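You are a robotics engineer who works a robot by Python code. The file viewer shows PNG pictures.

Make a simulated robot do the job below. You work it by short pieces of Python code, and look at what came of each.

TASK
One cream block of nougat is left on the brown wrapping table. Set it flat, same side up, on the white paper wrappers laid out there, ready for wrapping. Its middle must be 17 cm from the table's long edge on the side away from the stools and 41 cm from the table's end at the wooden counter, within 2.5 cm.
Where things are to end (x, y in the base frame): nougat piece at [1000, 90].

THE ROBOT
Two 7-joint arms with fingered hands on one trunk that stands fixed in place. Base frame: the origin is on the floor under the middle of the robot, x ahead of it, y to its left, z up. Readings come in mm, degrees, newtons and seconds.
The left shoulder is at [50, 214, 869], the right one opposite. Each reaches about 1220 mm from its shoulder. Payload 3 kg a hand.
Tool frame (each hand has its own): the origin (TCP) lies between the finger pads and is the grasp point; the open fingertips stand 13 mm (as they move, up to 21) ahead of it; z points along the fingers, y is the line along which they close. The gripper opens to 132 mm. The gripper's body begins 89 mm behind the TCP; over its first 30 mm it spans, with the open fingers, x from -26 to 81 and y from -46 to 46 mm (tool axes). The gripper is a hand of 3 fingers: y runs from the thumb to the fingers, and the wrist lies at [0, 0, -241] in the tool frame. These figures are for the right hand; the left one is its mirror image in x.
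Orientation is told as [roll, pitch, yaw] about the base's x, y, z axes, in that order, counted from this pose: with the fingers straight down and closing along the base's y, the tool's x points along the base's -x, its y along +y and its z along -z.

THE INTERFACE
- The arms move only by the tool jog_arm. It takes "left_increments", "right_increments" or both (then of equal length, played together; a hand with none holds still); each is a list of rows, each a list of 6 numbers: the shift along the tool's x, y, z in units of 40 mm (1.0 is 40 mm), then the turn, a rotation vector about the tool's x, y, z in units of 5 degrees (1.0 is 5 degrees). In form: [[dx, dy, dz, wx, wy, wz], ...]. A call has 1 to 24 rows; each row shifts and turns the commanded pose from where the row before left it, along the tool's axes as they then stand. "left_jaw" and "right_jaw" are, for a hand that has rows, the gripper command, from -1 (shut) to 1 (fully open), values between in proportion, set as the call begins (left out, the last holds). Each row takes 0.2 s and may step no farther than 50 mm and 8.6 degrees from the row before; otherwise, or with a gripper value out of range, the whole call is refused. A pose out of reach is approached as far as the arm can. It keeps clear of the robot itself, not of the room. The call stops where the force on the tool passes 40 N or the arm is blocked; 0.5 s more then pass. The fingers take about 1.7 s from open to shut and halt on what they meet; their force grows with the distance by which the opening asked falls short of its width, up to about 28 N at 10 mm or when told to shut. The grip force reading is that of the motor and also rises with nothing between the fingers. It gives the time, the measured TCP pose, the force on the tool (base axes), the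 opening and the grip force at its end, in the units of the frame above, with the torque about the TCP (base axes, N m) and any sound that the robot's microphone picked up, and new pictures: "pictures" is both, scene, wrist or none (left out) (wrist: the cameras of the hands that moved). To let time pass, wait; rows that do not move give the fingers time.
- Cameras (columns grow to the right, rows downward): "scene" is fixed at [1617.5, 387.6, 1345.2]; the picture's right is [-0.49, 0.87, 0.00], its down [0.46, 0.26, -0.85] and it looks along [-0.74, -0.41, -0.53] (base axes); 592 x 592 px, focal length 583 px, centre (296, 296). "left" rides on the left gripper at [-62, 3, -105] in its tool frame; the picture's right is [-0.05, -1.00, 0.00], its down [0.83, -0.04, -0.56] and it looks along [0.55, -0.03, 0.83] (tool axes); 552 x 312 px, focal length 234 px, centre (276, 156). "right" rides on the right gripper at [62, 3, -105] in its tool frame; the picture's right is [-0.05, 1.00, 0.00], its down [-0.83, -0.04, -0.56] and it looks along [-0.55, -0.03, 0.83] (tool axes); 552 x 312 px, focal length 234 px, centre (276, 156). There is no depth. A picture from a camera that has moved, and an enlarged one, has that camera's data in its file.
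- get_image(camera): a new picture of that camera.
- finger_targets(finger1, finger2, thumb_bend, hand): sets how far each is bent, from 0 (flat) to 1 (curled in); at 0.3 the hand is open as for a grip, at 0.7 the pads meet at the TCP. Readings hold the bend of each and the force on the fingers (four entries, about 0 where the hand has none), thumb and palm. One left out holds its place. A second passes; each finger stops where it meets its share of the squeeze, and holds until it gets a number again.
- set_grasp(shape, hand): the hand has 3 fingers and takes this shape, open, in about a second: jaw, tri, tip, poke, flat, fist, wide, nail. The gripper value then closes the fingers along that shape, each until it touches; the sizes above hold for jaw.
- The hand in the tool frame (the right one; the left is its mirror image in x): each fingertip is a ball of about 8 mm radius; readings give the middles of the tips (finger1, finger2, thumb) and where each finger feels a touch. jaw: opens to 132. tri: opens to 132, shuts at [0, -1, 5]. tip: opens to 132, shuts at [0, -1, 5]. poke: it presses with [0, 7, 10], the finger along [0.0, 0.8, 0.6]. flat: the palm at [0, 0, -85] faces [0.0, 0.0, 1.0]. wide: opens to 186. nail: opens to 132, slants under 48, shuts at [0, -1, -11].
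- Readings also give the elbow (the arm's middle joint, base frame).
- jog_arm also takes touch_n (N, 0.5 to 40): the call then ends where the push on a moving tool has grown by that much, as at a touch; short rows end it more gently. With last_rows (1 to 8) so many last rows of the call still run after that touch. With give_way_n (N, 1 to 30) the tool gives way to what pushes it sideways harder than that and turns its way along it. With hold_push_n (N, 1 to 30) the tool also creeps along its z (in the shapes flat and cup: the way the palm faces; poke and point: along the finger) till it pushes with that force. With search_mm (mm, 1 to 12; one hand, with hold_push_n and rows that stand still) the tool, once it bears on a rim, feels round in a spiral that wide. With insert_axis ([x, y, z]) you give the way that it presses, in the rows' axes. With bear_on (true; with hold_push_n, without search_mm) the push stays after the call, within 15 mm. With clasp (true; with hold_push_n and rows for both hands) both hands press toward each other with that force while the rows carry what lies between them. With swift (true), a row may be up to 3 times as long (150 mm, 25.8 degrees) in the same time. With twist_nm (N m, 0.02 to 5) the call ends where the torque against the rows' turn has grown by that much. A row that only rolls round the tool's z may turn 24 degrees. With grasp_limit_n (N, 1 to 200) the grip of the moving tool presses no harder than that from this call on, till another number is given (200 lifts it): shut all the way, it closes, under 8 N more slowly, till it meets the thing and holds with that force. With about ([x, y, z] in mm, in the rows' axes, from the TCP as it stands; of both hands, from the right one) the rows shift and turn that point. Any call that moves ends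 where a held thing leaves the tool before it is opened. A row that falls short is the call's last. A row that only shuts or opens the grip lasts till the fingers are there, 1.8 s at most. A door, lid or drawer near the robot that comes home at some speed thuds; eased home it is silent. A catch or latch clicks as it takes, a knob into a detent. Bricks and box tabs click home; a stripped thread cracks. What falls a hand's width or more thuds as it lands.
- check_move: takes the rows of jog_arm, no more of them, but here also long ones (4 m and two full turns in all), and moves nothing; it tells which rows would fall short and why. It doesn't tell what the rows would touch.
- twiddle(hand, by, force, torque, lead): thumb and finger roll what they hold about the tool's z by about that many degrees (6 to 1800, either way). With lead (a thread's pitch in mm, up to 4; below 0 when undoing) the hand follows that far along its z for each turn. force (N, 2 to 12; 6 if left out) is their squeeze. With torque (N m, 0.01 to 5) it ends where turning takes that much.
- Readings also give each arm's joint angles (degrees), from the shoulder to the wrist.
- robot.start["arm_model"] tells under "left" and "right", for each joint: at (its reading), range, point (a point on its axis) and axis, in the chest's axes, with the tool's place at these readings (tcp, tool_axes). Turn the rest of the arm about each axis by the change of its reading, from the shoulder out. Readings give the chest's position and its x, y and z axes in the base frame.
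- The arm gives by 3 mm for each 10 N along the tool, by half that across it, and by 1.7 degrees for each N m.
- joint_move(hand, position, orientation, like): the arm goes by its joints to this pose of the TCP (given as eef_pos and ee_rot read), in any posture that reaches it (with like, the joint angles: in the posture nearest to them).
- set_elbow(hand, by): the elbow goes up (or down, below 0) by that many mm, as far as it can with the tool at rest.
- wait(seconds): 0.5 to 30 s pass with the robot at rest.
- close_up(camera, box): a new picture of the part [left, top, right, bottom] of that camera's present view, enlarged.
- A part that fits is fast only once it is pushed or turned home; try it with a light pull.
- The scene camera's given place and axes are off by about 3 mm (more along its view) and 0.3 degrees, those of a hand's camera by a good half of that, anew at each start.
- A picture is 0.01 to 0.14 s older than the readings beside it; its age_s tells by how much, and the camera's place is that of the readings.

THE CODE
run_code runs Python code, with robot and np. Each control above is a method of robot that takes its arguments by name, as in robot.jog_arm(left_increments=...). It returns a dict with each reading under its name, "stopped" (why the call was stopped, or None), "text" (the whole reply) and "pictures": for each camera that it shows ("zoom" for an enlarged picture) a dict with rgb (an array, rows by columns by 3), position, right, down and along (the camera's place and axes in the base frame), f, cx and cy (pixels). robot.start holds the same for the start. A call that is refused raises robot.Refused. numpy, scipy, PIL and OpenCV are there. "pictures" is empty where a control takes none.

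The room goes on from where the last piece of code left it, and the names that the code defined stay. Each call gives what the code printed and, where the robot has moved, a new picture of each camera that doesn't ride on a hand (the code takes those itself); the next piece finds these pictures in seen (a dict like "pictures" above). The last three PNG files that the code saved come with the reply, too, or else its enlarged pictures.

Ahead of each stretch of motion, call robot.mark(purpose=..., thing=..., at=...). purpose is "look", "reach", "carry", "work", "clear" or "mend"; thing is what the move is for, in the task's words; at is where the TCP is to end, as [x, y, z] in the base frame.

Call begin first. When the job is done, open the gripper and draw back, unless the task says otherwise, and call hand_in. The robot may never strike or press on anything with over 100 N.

Request:
begin()

```text
The code runs in /workdir/runs/start0.
time_s: 0.0
left_eef_pos: [573.8, 261.1, 1024.0]
left_ee_rot: [0.0, -0.1, -3.5]
left_wrist_force: [0.2, -0.4, 0.9]
left_torque: [0.01, 0.04, -0.01]
left_opening: 132.0
left_finger_force: 0.1
left_shape: jaw
left_bend: [0.3, 0.3, 0.3]
left_finger forces: [0.0, 0.1, 0.0, 0.1, 0.0, 0.0]
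left_fingertips: [[-11.8, 74.0, 5.2], [12.2, 74.4, 5.1], [0.0, -75.3, 3.9]]
left_joint angles: [4.1, 6.8, 0.9, 21.0, -1.8, 25.3, 82.2]
left_elbow: [343.0, 242.7, 1416.6]
right_eef_pos: [695.4, -425.1, 965.0]
right_ee_rot: [0.0, 0.0, -3.5]
right_wrist_force: [0.8, 0.2, -0.2]
right_torque: [-0.01, 0.02, 0.01]
right_opening: 131.8
right_finger_force: 0.0
right_shape: jaw
right_bend: [0.3, 0.3, 0.3]
right_finger forces: [0.2, 0.0, 0.0, 0.1, 0.0, 0.0]
right_fingertips: [[11.9, 73.9, 4.8], [-11.5, 73.3, 5.2], [0.0, -74.9, 4.1]]
right_joint angles: [2.5, 15.6, 10.7, 10.7, -14.5, 29.5, -104.6]
right_elbow: [462.3, -352.8, 1314.7]
chest position: [0.3, -0.2, 954.1]
chest axes: [[1.0, 0.0, 0.0], [0.0, 1.0, 0.0], [0.0, 0.0, 1.0]]
at 0 s; pictures: scene
```

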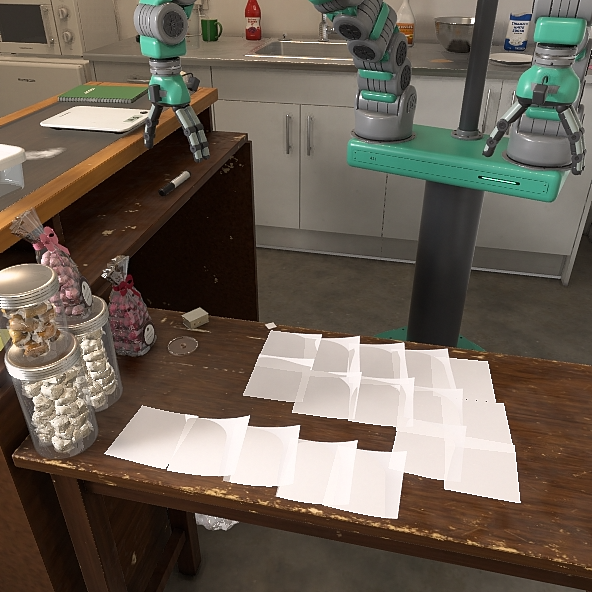

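```python
print(robot.start.keys())
print(robot.start['arm_model'])
from PIL import Image
def save(p,name,s=1):
    im=Image.fromarray(p['rgb'])
    if s!=1: im=im.resize((int(im.width*s),int(im.height*s)),Image.LANCZOS)
    im.save(name)
z=robot.close_up(camera='scene',box=[150,280,250,380])
print(z['text'])
save(z['pictures']['zoom'],'z1.png')
l=robot.get_image(camera='left'); r=robot.get_image(camera='right')
save(l['pictures']['left'],'l.png',2); save(r['pictures']['right'],'r.png',2)
for k,v in r['pictures']['right'].items():
    if k!='rgb': print(k,v)
for k,v in robot.start['pictures']['scene'].items():
    if k!='rgb': print(k,v)
```

```text
dict_keys(['stopped', 'text', 'time_s', 'left_eef_pos', 'left_ee_rot', 'left_wrist_force', 'left_torque', 'left_opening', 'left_finger_force', 'left_shape', 'left_bend', 'left_finger forces', 'left_fingertips', 'left_joint angles', 'left_elbow', 'right_eef_pos', 'right_ee_rot', 'right_wrist_force', 'right_torque', 'right_opening', 'right_finger_force', 'right_shape', 'right_bend', 'right_finger forces', 'right_fingertips', 'right_joint angles', 'right_elbow', 'chest position', 'chest axes', 'pictures', 'arm_model'])
{'left': {'at': [4.08, 6.78, 0.95, 20.96, -1.84, 25.28, 82.2], 'range': [[-141.0, 141.0], [-24.0, 37.0], [-36.0, 36.0], [-17.0, 37.0], [-164.0, 164.0], [-39.0, 39.0], [-172.0, 172.0]], 'point': [[50.0, 213.8, -85.0], [76.6, 215.7, 148.9], [129.0, 220.6, 291.0], [346.4, 244.0, 463.1], [419.7, 249.5, 444.6], [573.6, 261.1, 311.9], [573.6, 261.1, 251.9]], 'axis': [[0.0, 0.0, 1.0], [-0.2136, 2.9924, 0.0], [-1.8707, -0.1335, 0.6947], [-0.3305, 3.9844, -0.1241], [-0.9669, -0.0726, 0.2445], [-0.2245, 2.9916, 0.0004], [0.0001, -0.0001, 1.0]], 'slides': [False, False, False, False, False, False, False], 'tcp': [573.5, 261.1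, 70.6], 'tool_axes': [[-0.9981, 0.0612, 0.0001], [0.0612, 0.9981, 0.0001], [-0.0001, 0.0001, -1.0]]}, 'right': {'at': [2.51, 15.63, 10.74, 10.67, -14.5, 29.47, -104.62], 'range': [[-141.0, 141.0], [-24.0, 37.0], [-36.0, 36.0], [-17.0, 37.0], [-164.0, 164.0], [-39.0, 39.0], [-172.0, 172.0]], 'point': [[50.0, -213.7, -85.0], [109.7, -216.4, 137.7], [218.6, -235.3, 240.4], [463.3, -350.5, 361.9], [535.3, -374.1, 359.8], [694.5, -426.2, 252.9], [694.5, -426.2, 192.9]], 'axis': [[0.0, 0.0, -1.0], [0.1315, 2.9971, 0.0], [1.3655, -0.0599, -1.4601], [1.2316, 3.6717, 1.0011], [0.95, -0.3111, -0.0277], [0.9336, 2.851, 0.0], [0.0, 0.0, -1.0]], 'slides': [False, False, False, False, False, False, False], 'tcp': [694.5, -426.2, 11.6], 'tool_axes': [[-0.9981, 0.0612, 0.0], [0.0612, 0.9981, 0.0], [0.0, 0.0, -1.0]]}}
5.92 times; it has an f, cx and cy of its own
position [ 632.8 -420.7 1069.3]
right [ 1.133e-01  9.936e-01 -9.000e-04]
down [ 0.826  -0.0937  0.5557]
along [ 0.5521 -0.0637 -0.8314]
f 234.5
cx 276.0
cy 156.0
age_s 0.033
position [1617.5  387.6 1345.2]
right [-0.4895  0.872   0.    ]
down [ 0.4641  0.2605 -0.8466]
along [-0.7382 -0.4144 -0.5323]
f 583.4
cx 296.0
cy 296.0
age_s 0.015
at 0 s; pictures: z1.png, l.png, r.png
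```

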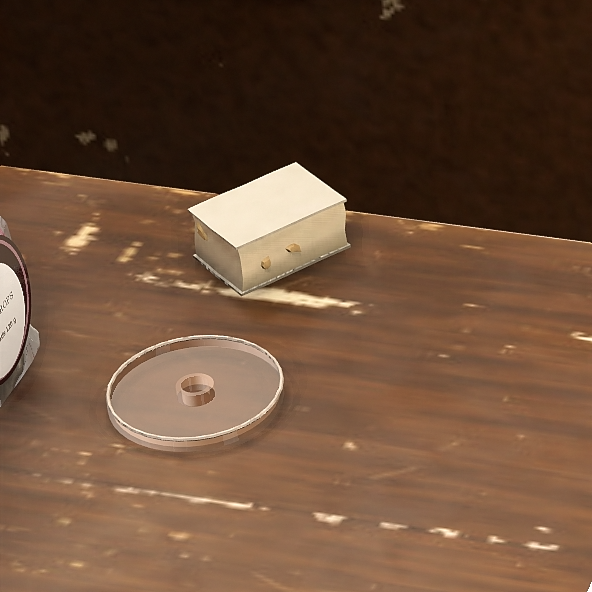

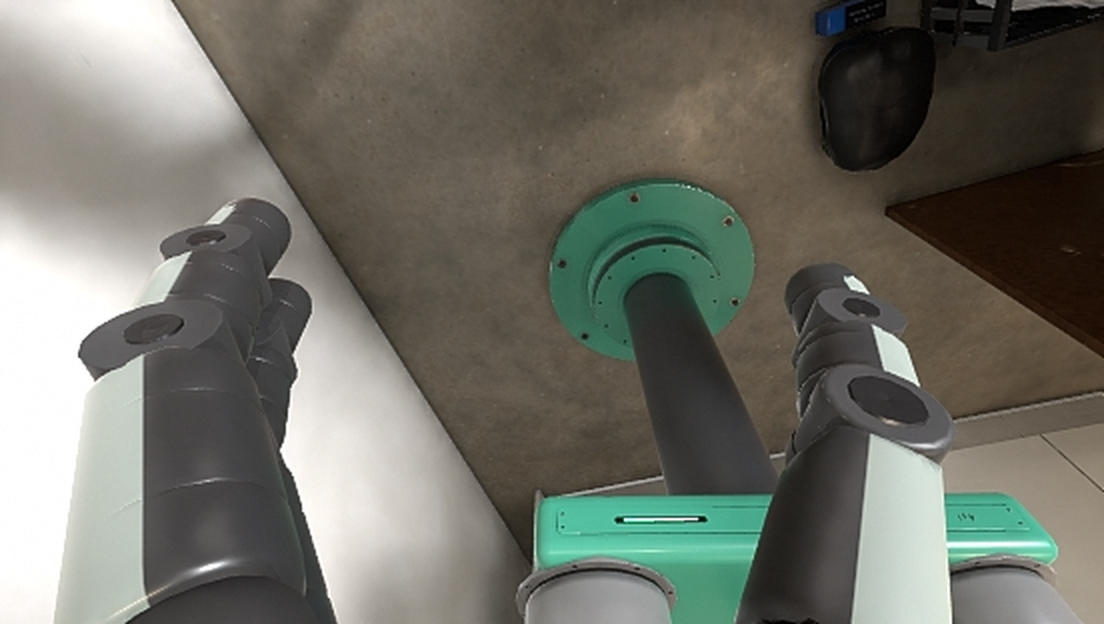

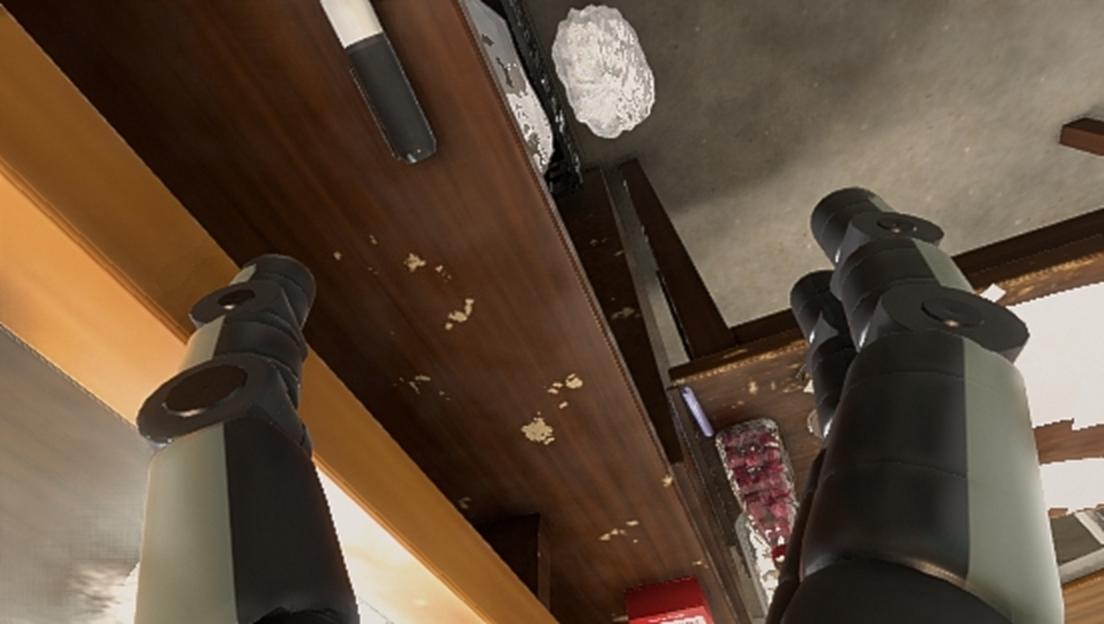

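```python
S=robot.get_image(camera='scene')['pictures']['scene']
save(S,'s.png',2)
R0=robot.get_image(camera='right')['pictures']['right']
zr=robot.close_up(camera='right',box=[320,100,552,260])['pictures']['zoom']
save(zr,'zr.png',2); print(zr['rgb'].shape,{k:v for k,v in zr.items() if k!='rgb'})
zs=robot.close_up(camera='scene',box=[220,300,340,420])['pictures']['zoom']
save(zs,'zs.png',1.5); print(zs['rgb'].shape,{k:v for k,v in zs.items() if k!='rgb'})
```

```text
(312, 552, 3) {'position': array([ 632.8, -420.7, 1069.3]), 'right': array([ 1.133e-01,  9.936e-01, -9.000e-04]), 'down': array([ 0.826 , -0.0937,  0.5557]), 'along': array([ 0.5521, -0.0637, -0.8314]), 'f': 457.3, 'cx': 13.8, 'cy': 109.2, 'age_s': 0.033}
(592, 592, 3) {'position': array([1617.5,  387.6, 1345.2]), 'right': array([-0.4895,  0.872 ,  0.    ]), 'down': array([ 0.4641,  0.2605, -0.8466]), 'along': array([-0.7382, -0.4144, -0.5323]), 'f': 2877.9, 'cx': 374.9, 'cy': -19.7, 'age_s': 0.015}
at 0 s; pictures: s.png, zr.png, zs.png
```

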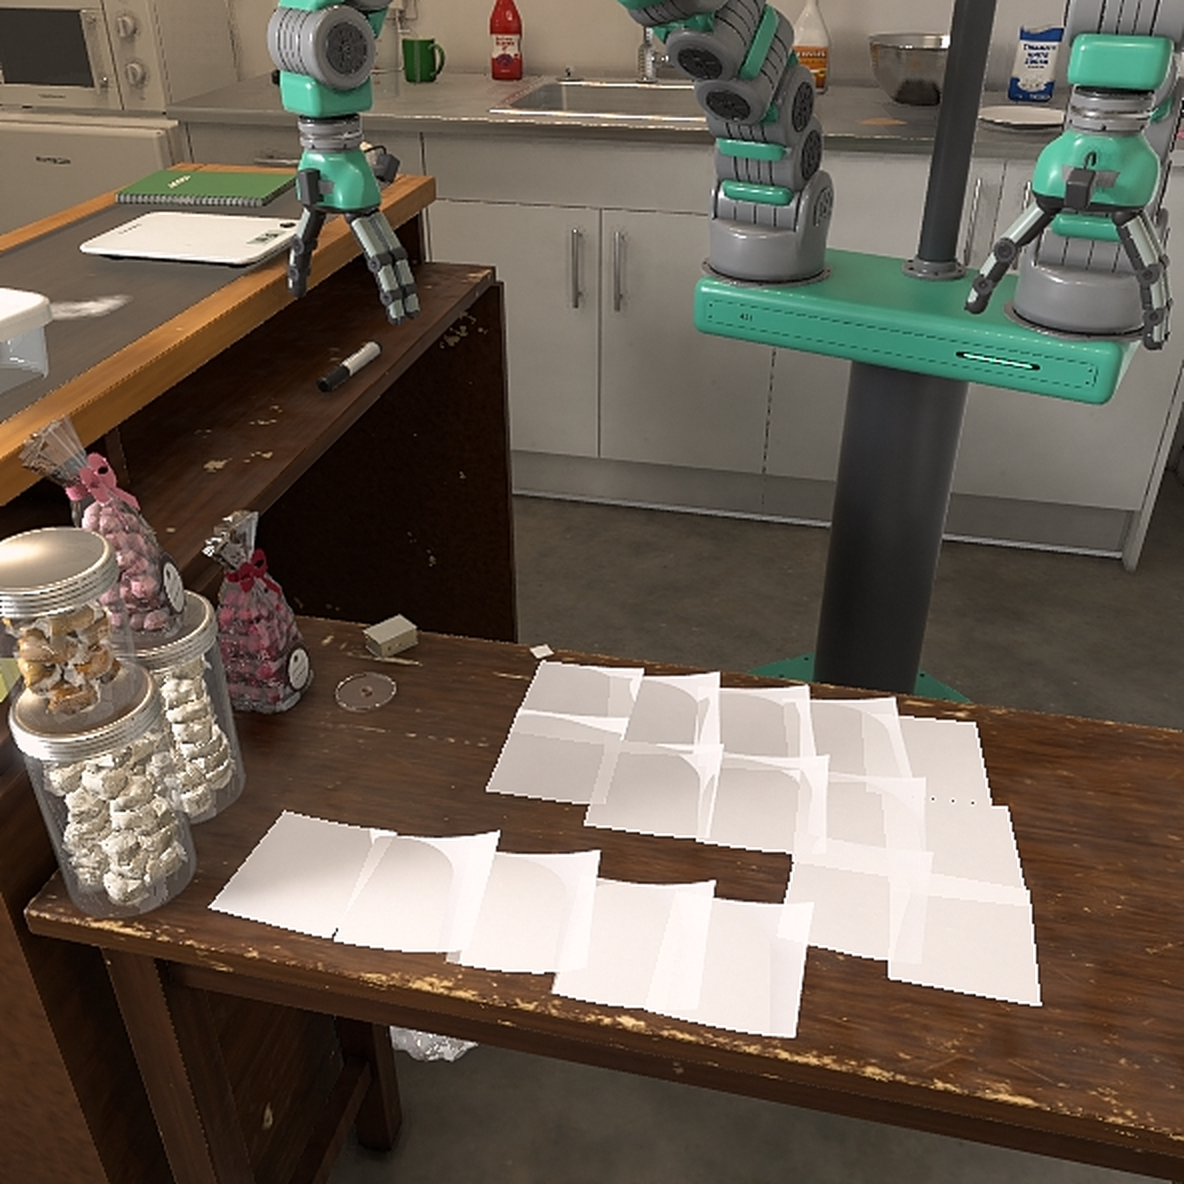

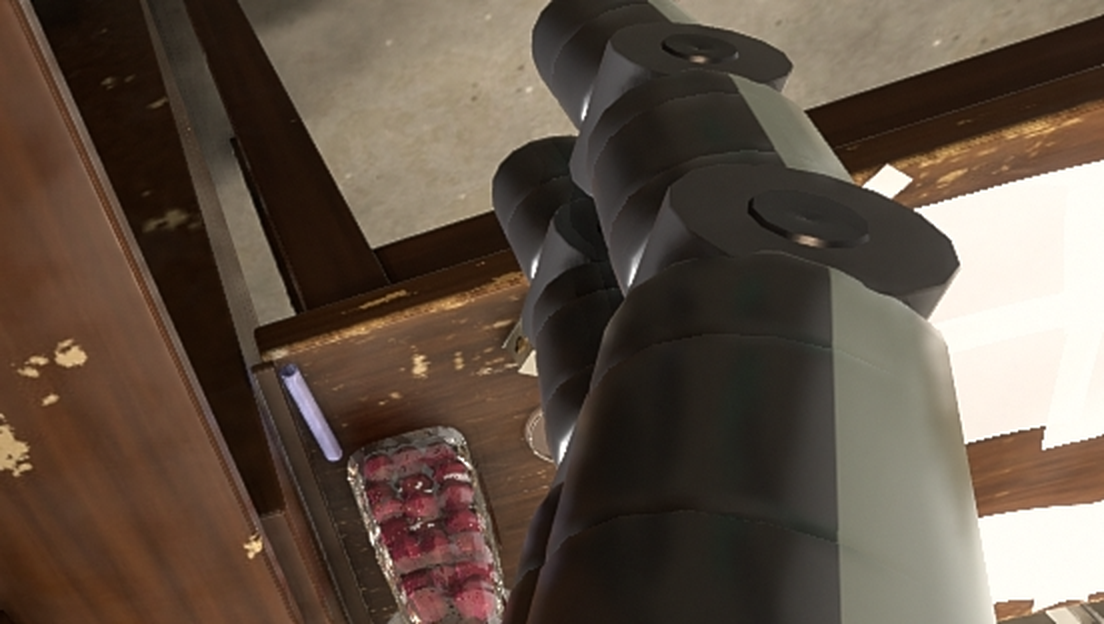

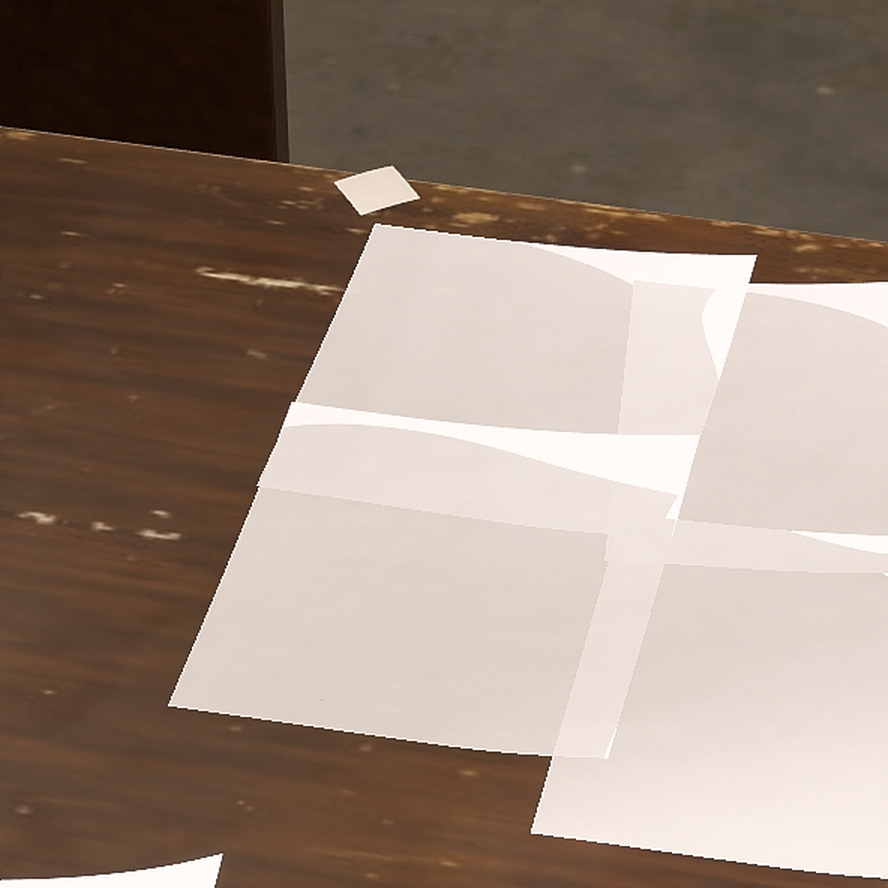

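```python
def ray(p,u,v):
    d=np.array(p['along'])+np.array(p['right'])*(u-p['cx'])/p['f']+np.array(p['down'])*(v-p['cy'])/p['f']
    return np.array(p['position'],float),d/np.linalg.norm(d)
def onz(p,u,v,z):
    o,d=ray(p,u,v); return o+d*(z-o[2])/d[2]
def tri(*rs):
    A=np.zeros((3,3));b=np.zeros(3)
    for o,d in rs:
        M=np.eye(3)-np.outer(d,d);A+=M;b+=M@o
    x=np.linalg.solve(A,b)
    return x,[float(np.linalg.norm(np.cross(x-o,d))) for o,d in rs]
def proj(p,X):
    d=np.array(X,float)-p['position']; z=d@p['along']
    return np.array([p['cx']+p['f']*(d@p['right'])/z,p['cy']+p['f']*(d@p['down'])/z])
Z1=z['pictures']['zoom']
# scrap corners
print(tri(ray(zs,393/1.5,166/1.5),ray(zr,888/2,164/2)))
print(tri(ray(zs,419/1.5,198/1.5),ray(zr,912/2,180/2)))
print(tri(ray(zs,393/1.5,166/1.5),ray(zr,912/2,180/2)))
print(tri(ray(zs,334/1.5,182/1.5),ray(zr,888/2,164/2)))
for zt in (720,740,750,760):
    print(zt)
    print(' nougat bottom',[onz(Z1,*q,zt).round(1) for q in [(193,256),(241,294),(351,245)]])
    print(' edge scene',[onz(S,*q,zt).round(1) for q in [(150,308),(258,321),(591,365)]])
    print(' edge right',[onz(zr,q[0]/2,q[1]/2,zt).round(1) for q in [(262,358),(520,275),(1100,100)]])
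    print(' near edge',[onz(S,*q,zt).round(1) for q in [(12,455),(300,513),(591,572)]])
    print(' goal px',proj(S,[1000,90,zt]))
```

```text
(array([869.33830547, -80.58520266, 733.53929689]), [0.02840357360852349, 0.028403573608750038])
(array([878.53396135, -67.57004401, 733.96568263]), [0.007327073940450849, 0.007327073940363394])
(array([875.16675336, -75.12333648, 739.60298869]), [1.651545267838748, 1.6515452678390559])
(array([873.81379428, -86.68806284, 732.43704767]), [7.579359964279399, 7.579359964279428])
720
 nougat bottom [array([ 938.1, -237.5,  720. ]), array([ 947.2, -211.3,  720. ]), array([ 908.7, -197.5,  720. ])]
 edge scene [array([ 928.1, -325.8,  720. ]), array([ 862.7, -118.2,  720. ]), array([697.3, 444.3, 720. ])]
 edge right [array([ 963.6, -338.1,  720. ]), array([ 923.7, -216.8,  720. ]), array([856. ,   9.3, 720. ])]
 near edge [array([1311.5, -241.6,  720. ]), array([1197.7,  157.7,  720. ]), array([1104.,  488.,  720.])]
 goal px [323.35392694 401.67433542]
740
 nougat bottom [array([ 959.9, -217.5,  740. ]), array([ 968.7, -192.2,  740. ]), array([ 931.4, -178.8,  740. ])]
 edge scene [array([ 950.2, -303. ,  740. ]), array([ 886.9, -102.1,  740. ]), array([726.7, 442.5, 740. ])]
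 edge right [array([ 944.6, -342.8,  740. ]), array([ 907.1, -228.5,  740. ]), array([843.3, -15.3, 740. ])]
 near edge [array([1321.3, -221.5,  740. ]), array([1211.1,  165.1,  740. ]), array([1120.4,  484.8,  740. ])]
 goal px [323.67702254 391.96280291]
750
 nougat bottom [array([ 970.7, -207.5,  750. ]), array([ 979.4, -182.6,  750. ]), array([ 942.7, -169.5,  750. ])]
 edge scene [array([ 961.2, -291.6,  750. ]), array([898.9, -94. , 750. ]), array([741.5, 441.6, 750. ])]
 edge right [array([ 935.2, -345.2,  750. ]), array([ 898.7, -234.4,  750. ]), array([836.9, -27.6, 750. ])]
 near edge [array([1326.2, -211.4,  750. ]), array([1217.8,  168.7,  750. ]), array([1128.6,  483.2,  750. ])]
 goal px [323.84144956 387.02049347]
760
 nougat bottom [array([ 981.6, -197.5,  760. ]), array([ 990.1, -173. ,  760. ]), array([ 954.1, -160.1,  760. ])]
 edge scene [array([ 972.2, -280.2,  760. ]), array([911. , -85.9, 760. ]), array([756.2, 440.7, 760. ])]
 edge right [array([ 925.7, -347.5,  760. ]), array([ 890.4, -240.2,  760. ]), array([830.5, -39.9, 760. ])]
 near edge [array([1331.1, -201.3,  760. ]), array([1224.5,  172.4,  760. ]), array([1136.9,  481.6,  760. ])]
 goal px [324.00784196 382.01910932]
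at 0 s; pictures: none, as the robot has not moved
```

```python
zt=733.5
B=[onz(Z1,*q,zt) for q in [(193,256),(241,294),(351,245)]]
print(np.round(B,1))
for h in (16,18,20,22):
    T=[onz(Z1,*q,zt+h) for q in [(188,210),(237,247),(347,200),(296,163)]]
    print(h,np.round(T,1).tolist(),np.mean(T,0).round(1))
print(np.linalg.norm(B[1]-B[0]),np.linalg.norm(B[2]-B[1]),np.degrees(np.arctan2(*(B[1]-B[0])[[1,0]])),np.degrees(np.arctan2(*(B[1]-B[2])[[1,0]])))
print('lid',[onz(Z1,*q,zt+3).round(1) for q in [(196,385),(107,398),(284,378),(205,336),(185,440)]])
print('bag base',[onz(S,q[0]/2,q[1]/2,zt).round(1) for q in [(235,712),(285,712),(310,690)]])
print('bag base r',[onz(zr,q[0]/2,q[1]/2,zt).round(1) for q in [(350,460),(455,428)]])
print('corner',onz(zr,262/2,360/2,zt),onz(S,12,455,zt))
print('pen',onz(zr,288/2,368/2,zt),onz(zr,333/2,458/2,zt))
g=proj(S,[1000,90,zt]);print(g)
zg=robot.close_up(camera='scene',box=[270,340,380,450])['pictures']['zoom']
import cv2
im=zg['rgb'].copy()
for a in np.linspace(0,2*np.pi,60):
    cv2.circle(im,tuple(int(x) for x in proj(zg,[1000+25*np.cos(a),90+25*np.sin(a),zt])),1,(255,0,0),-1)
cv2.circle(im,tuple(int(x) for x in proj(zg,[1000,90,zt])),3,(255,0,0),-1)
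Image.fromarray(im).resize((888,888)).save('g.png')
zb=robot.close_up(camera='scene',box=[0,180,220,400])['pictures']['zoom']
save(zb,'zb.png',1.7)
```

```text
[[ 952.8 -224.   733.5]
 [ 961.7 -198.4  733.5]
 [ 924.  -184.9  733.5]]
16 [[951.4, -225.0, 749.5], [959.9, -199.4, 749.5], [922.9, -185.6, 749.5], [913.9, -212.1, 749.5]] [ 937.  -205.5  749.5]
18 [[953.6, -222.9, 751.5], [962.1, -197.4, 751.5], [925.3, -183.7, 751.5], [916.3, -210.1, 751.5]] [ 939.3 -203.5  751.5]
20 [[955.8, -220.9, 753.5], [964.3, -195.4, 753.5], [927.6, -181.8, 753.5], [918.6, -208.1, 753.5]] [ 941.6 -201.6  753.5]
22 [[958.1, -218.8, 755.5], [966.5, -193.5, 755.5], [929.9, -179.9, 755.5], [921.0, -206.1, 755.5]] [ 943.9 -199.6  755.5]
27.070820923063803 40.0250421660195 70.87723509381732 -19.728626410767212
lid [array([1007.8, -178.5,  736.5]), array([1025.4, -197.1,  736.5]), array([ 992.5, -158.2,  736.5]), array([ 987.3, -191.5,  736.5]), array([1029.9, -164.8,  736.5])]
bag base [array([1083.5, -258.7,  733.5]), array([1062.8, -221.8,  733.5]), array([1028.6, -224. ,  733.5])]
bag base r [array([1030. , -292.3,  733.5]), array([1011.4, -240. ,  733.5])]
corner [ 952.1269358  -341.23539588  733.5       ] [1318.13677633 -227.9973727   733.5       ]
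pen [ 958.94655656 -328.28393531  733.5       ] [1027.42770141 -301.51100847  733.5       ]
[323.57118247 395.14411913]
at 0 s; pictures: g.png, zb.png
```

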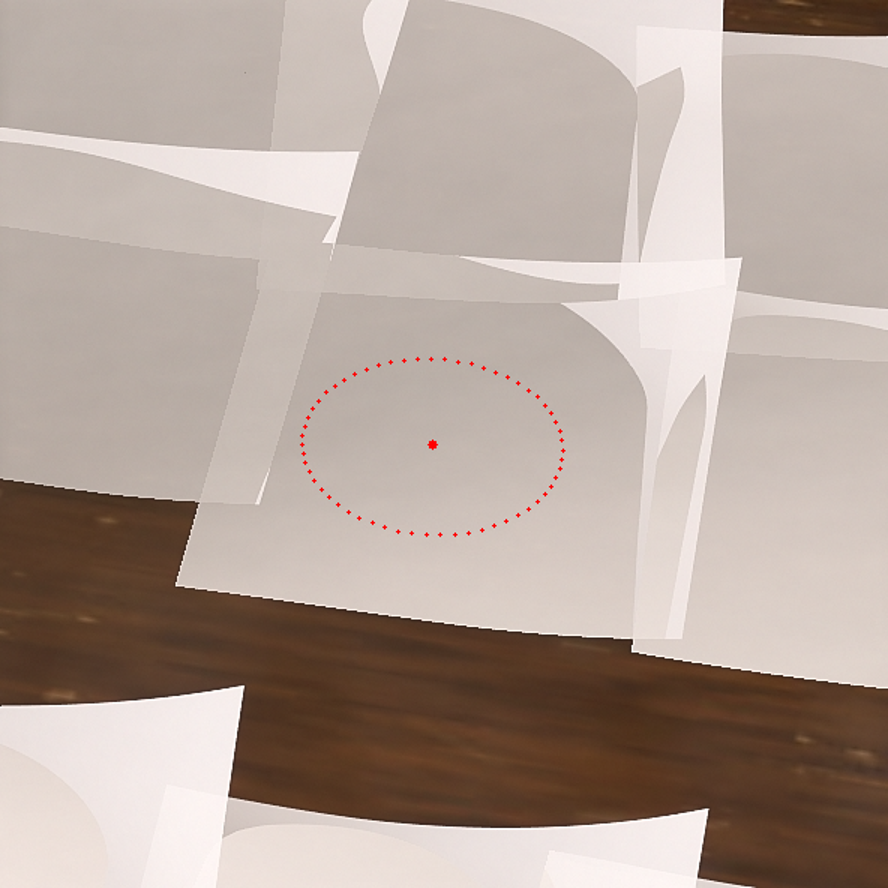

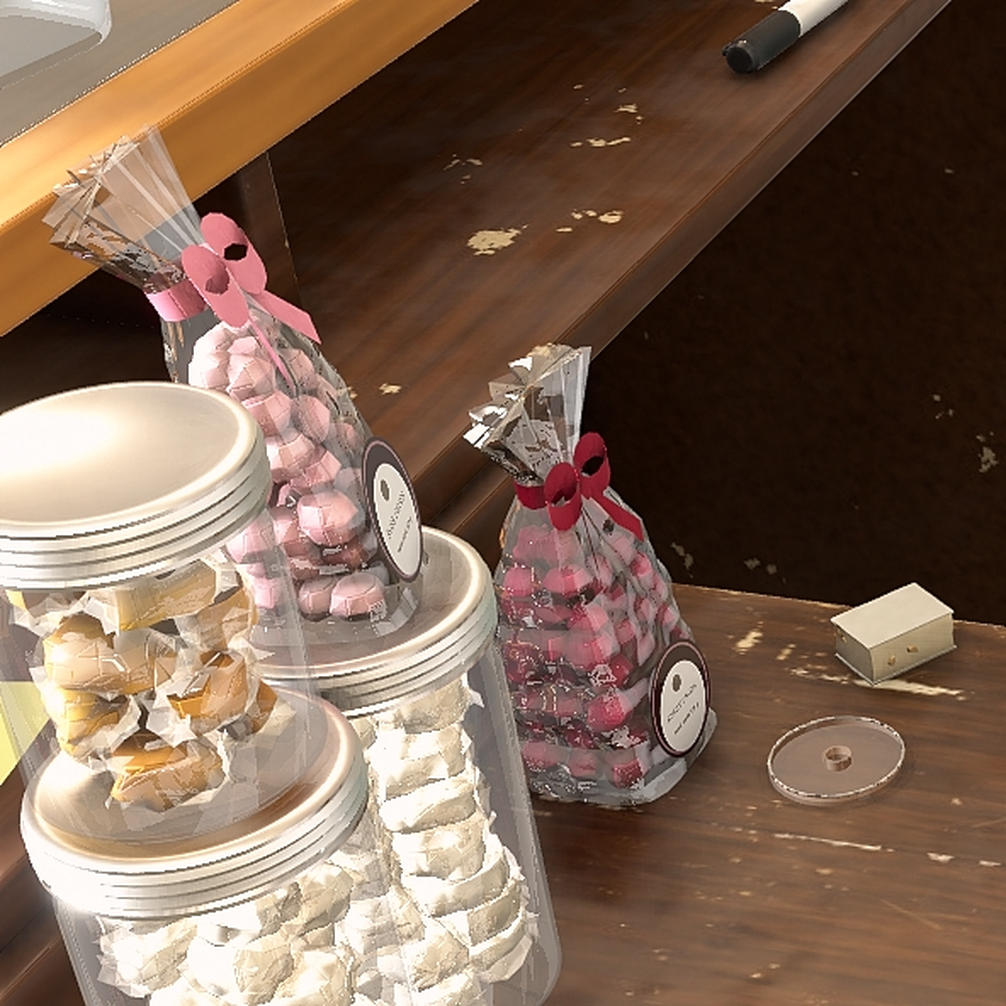

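```python
from scipy.spatial.transform import Rotation as Rot, Slerp
R0m=np.diag([-1.,1,-1])
def Rm(rpy): return Rot.from_euler('xyz',rpy,degrees=True).as_matrix()@R0m
def rows_from(poses):
    out=[]
    for (p0,Ra),(p1,Rb) in zip(poses[:-1],poses[1:]):
        d=Ra.T@(np.array(p1)-np.array(p0))/40
        w=Rot.from_matrix(Ra.T@Rb).as_rotvec(degrees=True)/5
        out.append([float(x) for x in np.r_[d,w]])
    return out
def bez(P,t):
    P=[np.array(p,float) for p in P]
    while len(P)>1: P=[a*(1-t)+b*t for a,b in zip(P[:-1],P[1:])]
    return P[0]
def path(P,r0,r1,n,ease=True):
    ts=np.linspace(0,1,400); pts=np.array([bez(P,t) for t in ts])
    s=np.r_[0,np.cumsum(np.linalg.norm(np.diff(pts,axis=0),axis=1))]; s/=s[-1]
    sl=Slerp([0,1],Rot.from_matrix([Rm(r0),Rm(r1)]))
    out=[]
    for k in range(n+1):
        u=k/n
        if ease: u=0.3*u+0.7*(0.5-0.5*np.cos(np.pi*u))
        u=min(max(u,0),1)
        out.append((np.array([np.interp(u,s,pts[:,i]) for i in range(3)]),sl(u).as_matrix()))
    return out
# shelf: paint chip and marker tip
print('chip',tri(ray(zb,495/1.7,240/1.7),ray(R0,538/2,430/2)))
print('marker',tri(ray(zb,738/1.7,57/1.7),ray(R0,415/2,153/2)))
st=robot.start
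p0=np.array(st['right_eef_pos']); r0=st['right_ee_rot']
way=[(p0,Rm(r0)),([938,-204,830],Rm([0,0,-19.5])),([938,-204,753],Rm([0,0,-19.5])),([965,-60,820],Rm([0,0,0])),([1000,90,800],Rm([0,0,16.7])),([1000,90,753],Rm([0,0,16.7])),([1000,90,753],Rm([0,0,-19.5])),([950,70,900],Rm([0,0,0]))]
print(robot.check_move(right_increments=rows_from(way))['text'])
```

```text
chip (array([ 884.66927915, -457.07964709,  835.30604736]), [3.9564876994630374, 3.9564876994630493])
marker (array([ 684.16753752, -489.73438308,  841.49973952]), [3.3326323199070598, 3.332632319907097])
right hand would fall short: row 1, 2, 3, 4, 5, 6, 7 (row 1: joint 6 at its end (1 is at the shoulder); short by 141.0 mm and 6.0 degrees; no clear posture reaches the last pose from here)
right fingertips at the last pose, as now bent (base frame): [[937.0, 143.0, 895.0], [961.0, 143.0, 895.0], [949.0, -6.0, 896.0]]
at 0 s; pictures: scene
```

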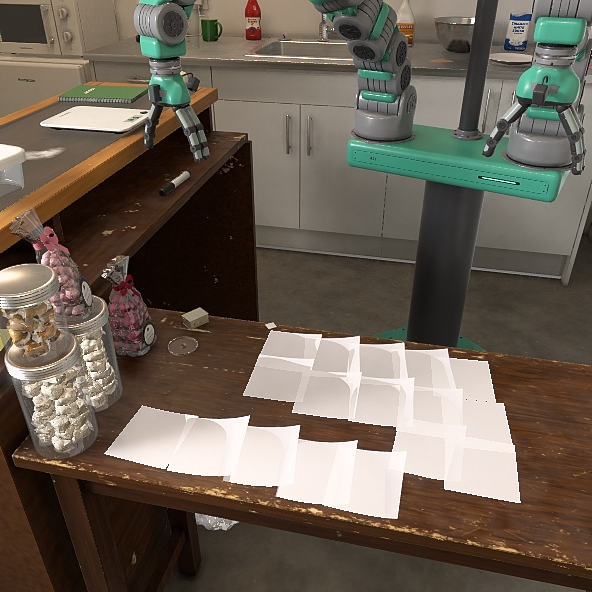

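```python
from scipy.optimize import least_squares
AM=robot.start['arm_model']; CH=np.array(st['chest position'])
def fk(h,q):
    m=AM[h]; R=np.eye(3); t=np.zeros(3); pts=[]
    for i in range(7):
        ax=np.array(m['axis'][i]); pt=np.array(m['point'][i])
        pts.append(R@pt+t+CH)
        Ri=Rot.from_rotvec(ax*(q[i]-m['at'][i]),degrees=True).as_matrix()
        t=t+R@(pt-Ri@pt); R=R@Ri
    return R@np.array(m['tcp'])+t+CH, R@np.array(m['tool_axes']).T, pts
def ik(h,p,R,q0=None):
    m=AM[h]; lo,hi=np.array(m['range']).T
    q0=np.array(m['at'] if q0 is None else q0,float)
    def f(q):
        P,Q,_=fk(h,q)
        return np.r_[P-p,5*Rot.from_matrix(Q@R.T).as_rotvec(degrees=True),0.002*(q-q0)]
    s=least_squares(f,np.clip(q0,lo+1.1,hi-1.1),bounds=(lo+1,hi-1))
    return s.x,np.linalg.norm(s.fun[:6])
def Rt(yaw,pitch,roll=0): return Rm([roll,pitch,yaw])
for h in ('right','left'):
  for name,p,yaw in (('grasp',[938,-204,750],-19.5),('goal',[1000,90,750],16.7),('goal',[1000,90,750],-7)):
    for pit in (0,-10,-20,-30,-40,-50):
        q,e=ik(h,np.array(p),Rt(yaw,pit))
        print(h,name,yaw,pit,q.round(0),round(e,1))
print(Rt(-19.5,-30))
```

```text
right grasp -19.5 0 [ -4.  29.   2.  -3.  -0.  31. -70.] 96.1
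right grasp -19.5 -10 [ -5.  29.   2.  -3.  -4.  29. -69.] 67.5
right grasp -19.5 -20 [ -6.  30.   1.  -3.  -8.  27. -67.] 40.4
right grasp -19.5 -30 [ -8.  30.   1.  -3. -13.  24. -64.] 15.6
right grasp -19.5 -40 [-15.  33.   5.  -6. -16.  24. -64.] 0.0
right grasp -19.5 -50 [-14.  36.   3. -10. -21.  23. -62.] 0.0
right goal 16.7 0 [-22.  29.   2.  -3.  -0.  28. -89.] 182.2
right goal 16.7 -10 [-22.  29.   2.  -3.  -0.  26. -89.] 153.3
right goal 16.7 -20 [-22.  30.   2.  -3.  -0.  23. -89.] 126.1
right goal 16.7 -30 [-22.  30.   2.  -3.  -1.  21. -89.] 101.2
right goal 16.7 -40 [-22.  31.   2.  -3.  -1.  18. -88.] 79.4
right goal 16.7 -50 [-22.  31.   2.  -3.  -1.  15. -88.] 62.1
right goal -7 0 [-22.  29.   2.  -3.  -0.  28. -65.] 182.2
right goal -7 -10 [-22.  29.   2.  -3.  -4.  26. -64.] 156.1
right goal -7 -20 [-23.  30.   1.  -3.  -8.  24. -63.] 132.0
right goal -7 -30 [-24.  30.   1.  -3. -14.  21. -60.] 110.5
right goal -7 -40 [-26.  31.   0.  -3. -20.  19. -56.] 92.7
right goal -7 -50 [-27.  31.  -0.  -3. -29.  16. -49.] 79.9
left grasp -19.5 0 [-26.  26.   0.   0.  -0.  25.  96.] 214.5
left grasp -19.5 -10 [-26.  26.   0.   0.  -1.  23.  96.] 186.7
left grasp -19.5 -20 [-26.  27.   0.   0.  -2.  21.  96.] 160.8
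left grasp -19.5 -30 [-26.  27.  -0.   0.  -3.  18.  97.] 137.5
left grasp -19.5 -40 [-26.  28.  -0.   0.  -5.  16.  98.] 117.5
left grasp -19.5 -50 [-27.  28.  -0.   0.  -8.  13. 101.] 102.0
left goal 16.7 0 [ -8.  26.   0.   0.  -0.  26. 114.] 195.7
left goal 16.7 -10 [ -9.  26.  -0.   0.  -4.  24. 115.] 170.0
left goal 16.7 -20 [ -9.  27.  -1.   0.  -8.  22. 117.] 146.2
left goal 16.7 -30 [-10.  27.  -1.   0. -13.  20. 120.] 125.2
left goal 16.7 -40 [-11.  28.  -1.   0. -20.  17. 125.] 107.9
left goal 16.7 -50 [-12.  29.  -2.   1. -29.  15. 133.] 95.5
left goal -7 0 [-8. 26.  0.  0. -0. 26. 90.] 195.8
left goal -7 -10 [-8. 26.  0.  0. -0. 24. 90.] 167.4
left goal -7 -20 [-8. 27.  0.  0. -0. 21. 90.] 140.8
left goal -7 -30 [-8. 27.  0.  0. -0. 19. 91.] 116.6
left goal -7 -40 [-8. 28.  0.  0. -0. 16. 91.] 95.8
left goal -7 -50 [-8. 29.  0.  0. -1. 13. 91.] 79.5
[[-0.81635148  0.33380686  0.47132075]
 [ 0.28908522  0.94264149 -0.16690343]
 [-0.5         0.         -0.8660254 ]]
at 0 s; pictures: none, as the robot has not moved
```

```python
def chk(h,wps,state=None):
    s=state or st
    way=[(np.array(s[h+'_eef_pos']),Rm(s[h+'_ee_rot']))]+[(np.array(p,float),Rm(r) if len(np.shape(r))==1 else r) for p,r in wps]
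    return robot.check_move(**{h+'_increments':rows_from(way)})['text'].split('\n')[0]
for h,name,p,yaw in (('right','grasp',[938,-204,750],-19.5),('right','grasp',[938,-204,750],0),('right','goal',[1000,90,750],17),('left','goal',[1000,90,750],-7)):
    for pit in (-20,-30,-40,-50,-60,-70,-80):
        print(h,name,yaw,pit,chk(h,[(p,[0,pit,yaw])]))
```

```text
right grasp -19.5 -20 every row is in reach
right grasp -19.5 -30 every row is in reach
right grasp -19.5 -40 every row is in reach
right grasp -19.5 -50 every row is in reach
right grasp -19.5 -60 every row is in reach
right grasp -19.5 -70 every row is in reach
right grasp -19.5 -80 every row is in reach
right grasp 0 -20 every row is in reach
right grasp 0 -30 every row is in reach
right grasp 0 -40 every row is in reach
right grasp 0 -50 every row is in reach
right grasp 0 -60 every row is in reach
right grasp 0 -70 every row is in reach
right grasp 0 -80 every row is in reach
right goal 17 -20 right hand would fall short: row 1 (row 1: the arm can't take that pose from this posture; short by 172.0 mm and 8.0 degrees; no clear posture reaches the last pose from here; it does with the tool turned by [9.0, -29.0, 0.0] degrees about the base axes)
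right goal 17 -30 right hand would fall short: row 1 (row 1: the arm can't take that pose from this posture; short by 82.0 mm and 5.0 degrees; no clear posture reaches the last pose from here; it does with the tool turned by [4.0, -14.0, 0.0] degrees about the base axes)
right goal 17 -40 every row is in reach
right goal 17 -50 every row is in reach
right goal 17 -60 every row is in reach
right goal 17 -70 every row is in reach
right goal 17 -80 every row is in reach
left goal -7 -20 left hand would fall short: row 1 (row 1: the arm can't take that pose from this posture; short by 73.0 mm and 3.0 degrees; no clear posture reaches the last pose from here; it does with the tool turned by [-2.0, -15.0, 0.0] degrees about the base axes)
left goal -7 -30 every row is in reach
left goal -7 -40 every row is in reach
left goal -7 -50 every row is in reach
left goal -7 -60 every row is in reach
left goal -7 -70 every row is in reach
left goal -7 -80 every row is in reach
at 0 s; pictures: scene
```

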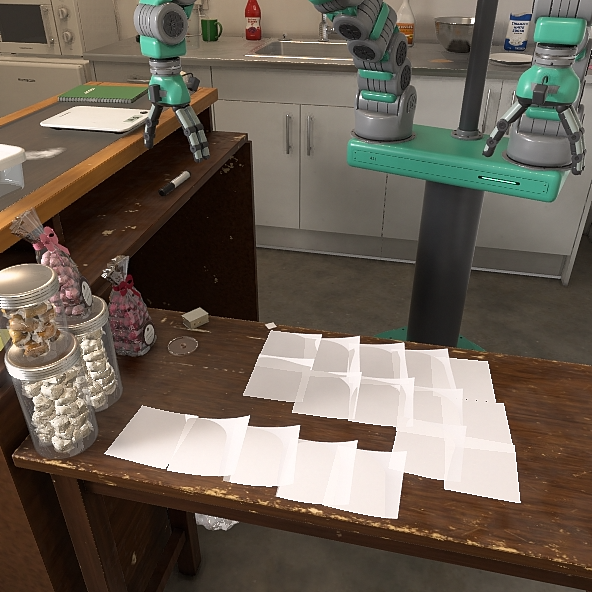

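```python
def minpit(h,p,yaw,roll=0,lo=5,hi=50):
    while hi-lo>1:
        m=(lo+hi)//2
        if 'every row' in chk(h,[(p,[roll,-m,yaw])]): hi=m
        else: lo=m
    return hi
for h,name,p,yaw in (('right','grasp',[938,-204,752],-19.5),('right','goal',[1000,90,752],17.7),('right','goal-10',[990,87,752],17.7),('left','goal',[1000,90,752],-7.4),('left','grasp',[938,-204,752],-19.5),('left','grasp',[938,-204,752],-25),('left','grasp',[930,-201,752],-19.5),('left','grasp up',[930,-201,820],-19.5)):
    print(h,name,yaw,minpit(h,p,yaw))
```

```text
right grasp -19.5 16
right goal 17.7 40
right goal-10 17.7 37
left goal -7.4 30
left grasp -19.5 36
left grasp -25 36
left grasp -19.5 34
left grasp up -19.5 34
at 0 s; pictures: scene
```

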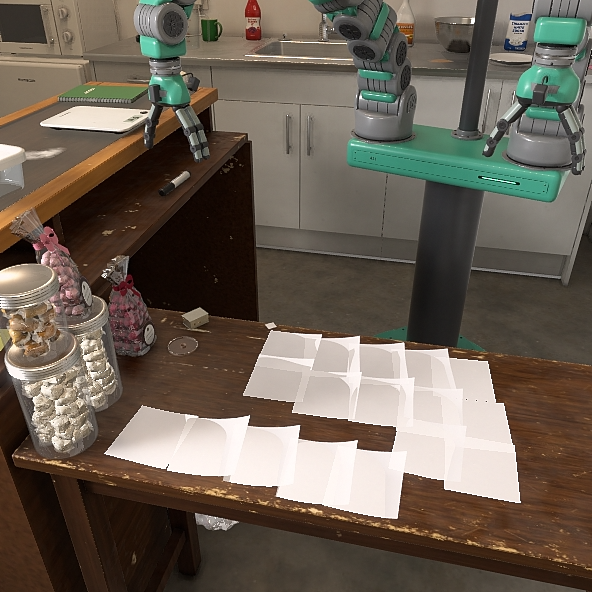

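```python
def Rg(yaw,th=38,al=14.5):
    return Rm([0,-th,yaw])@Rot.from_euler('z',al,degrees=True).as_matrix()
def rpy(R): return Rot.from_matrix(R@R0m.T).as_euler('xyz',degrees=True)
N=np.array([938.4,-204.4,zt+12])
mid=np.array([6,-0.5,10.0])
RG=Rg(-19.5); print(rpy(RG))
pg=N-RG@mid; print(pg)
dirn=np.array([np.cos(np.radians(-19.5)),np.sin(np.radians(-19.5)),0])
pre=pg-25*dirn+[0,0,55]
poses=path([st['left_eef_pos'],[760,60,1000],pre-50*dirn+[0,20,90],pre],st['left_ee_rot'],rpy(RG),22)
rows=rows_from(poses)
print(np.abs(np.linalg.norm(np.array(rows)[:,:3],axis=1)).max()*40,np.linalg.norm(np.array(rows)[:,3:],axis=1).max()*5)
print(robot.check_move(left_increments=rows)['text'])
for gy in (-7,5,16.7):
    RP=Rg(gy); pp=np.array([1000,90,zt+12])-RP@mid
    print(gy,chk('left',[(pre,RG),(pg,RG),(pg+[-5,2,50],RG),(pp+[0,0,50],RP),(pp,RP),(pp+[-40,0,100],RP)]))
print(chk('left',[(pre,RG),(pg,RG),(pg+8*dirn,RG)]))
```

```text
[ 11.0683332  -36.58760642 -37.66934069]
[ 936.66453583 -204.86560263  757.03348943]
39.47244662240527 3.0639251960080567
every row is in reach
left fingertips at the last pose, as now bent (base frame): [[961.0, -141.0, 826.0], [945.0, -129.0, 812.0], [877.0, -261.0, 797.0]]
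-7 every row is in reach
5 every row is in reach
16.7 every row is in reach
every row is in reach
at 0 s; pictures: scene
```

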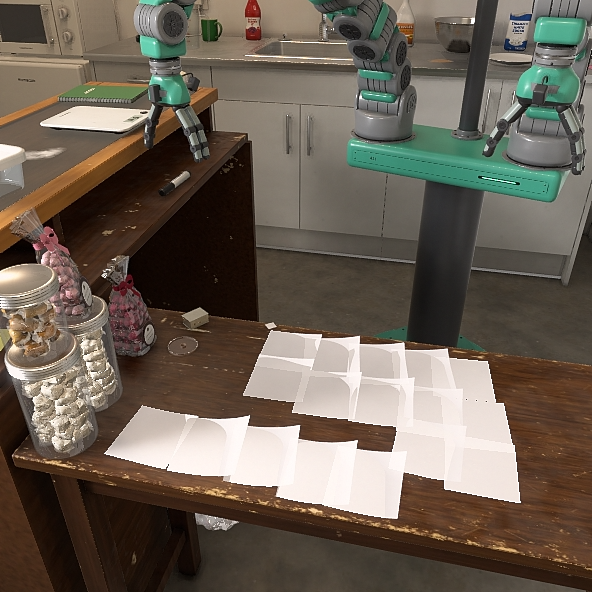

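```python
robot.mark(purpose='reach',thing='nougat piece',at=[float(x) for x in pre])
r=robot.jog_arm(left_increments=rows,left_jaw=-0.32,pictures='wrist')
print(r['text']); print(pre)
L1=r['pictures']['left']; save(L1,'l.png',2)
zn=robot.close_up(camera='scene',box=[140,230,250,340])['pictures']['zoom']; save(zn,'zn.png',1.5)
c=proj(L1,N); print(c)
b=[int(c[0]-53),int(c[1]-30),int(c[0]+53),int(c[1]+30)]
zl=robot.close_up(camera='left',box=b)['pictures']['zoom']; save(zl,'zl.png',2)
```

```text
time_s: 4.9
left_eef_pos: [912.8, -199.0, 811.8]
left_ee_rot: [11.0, -36.4, -37.2]
left_wrist_force: [0.2, 0.7, -0.3]
left_torque: [0.02, -0.02, -0.03]
left_opening: 44.7
left_finger_force: 0.0
left_shape: jaw
left_bend: [0.56, 0.56, 0.56]
left_finger forces: [0.1, 0.1, 0.1, 0.1, 0.0, 0.1]
left_fingertips: [[-11.7, 31.2, 4.3], [11.4, 31.3, 5.0], [0.0, -31.2, 3.3]]
left_joint angles: [-11.5, 27.2, -10.8, 4.0, -8.3, 15.1, 94.2]
left_elbow: [536.4, -13.5, 1096.2]
right_eef_pos: [695.4, -425.1, 965.0]
right_ee_rot: [0.0, 0.0, -3.5]
right_wrist_force: [0.7, 0.2, 0.1]
right_torque: [-0.02, 0.0, 0.02]
right_opening: 131.8
right_finger_force: 0.0
right_shape: jaw
right_bend: [0.3, 0.3, 0.3]
right_finger forces: [0.1, 0.1, 0.0, 0.0, 0.0, 0.1]
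right_fingertips: [[11.9, 73.9, 4.8], [-11.5, 73.3, 5.2], [0.0, -74.9, 4.1]]
right_joint angles: [2.5, 15.6, 10.7, 10.7, -14.5, 29.5, -104.6]
right_elbow: [462.3, -352.8, 1314.7]
left joints allow a turn about the tool's z of: [260.0, -100.0]
chest position: [0.3, -0.2, 954.1]
chest axes: [[1.0, 0.0, 0.0], [0.0, 1.0, 0.0], [0.0, 0.0, 1.0]]
[ 913.09849856 -196.52043115  812.03348943]
[277.96975075 121.25766133]
at 5 s; pictures: scene, l.png, zn.png, zl.png
```

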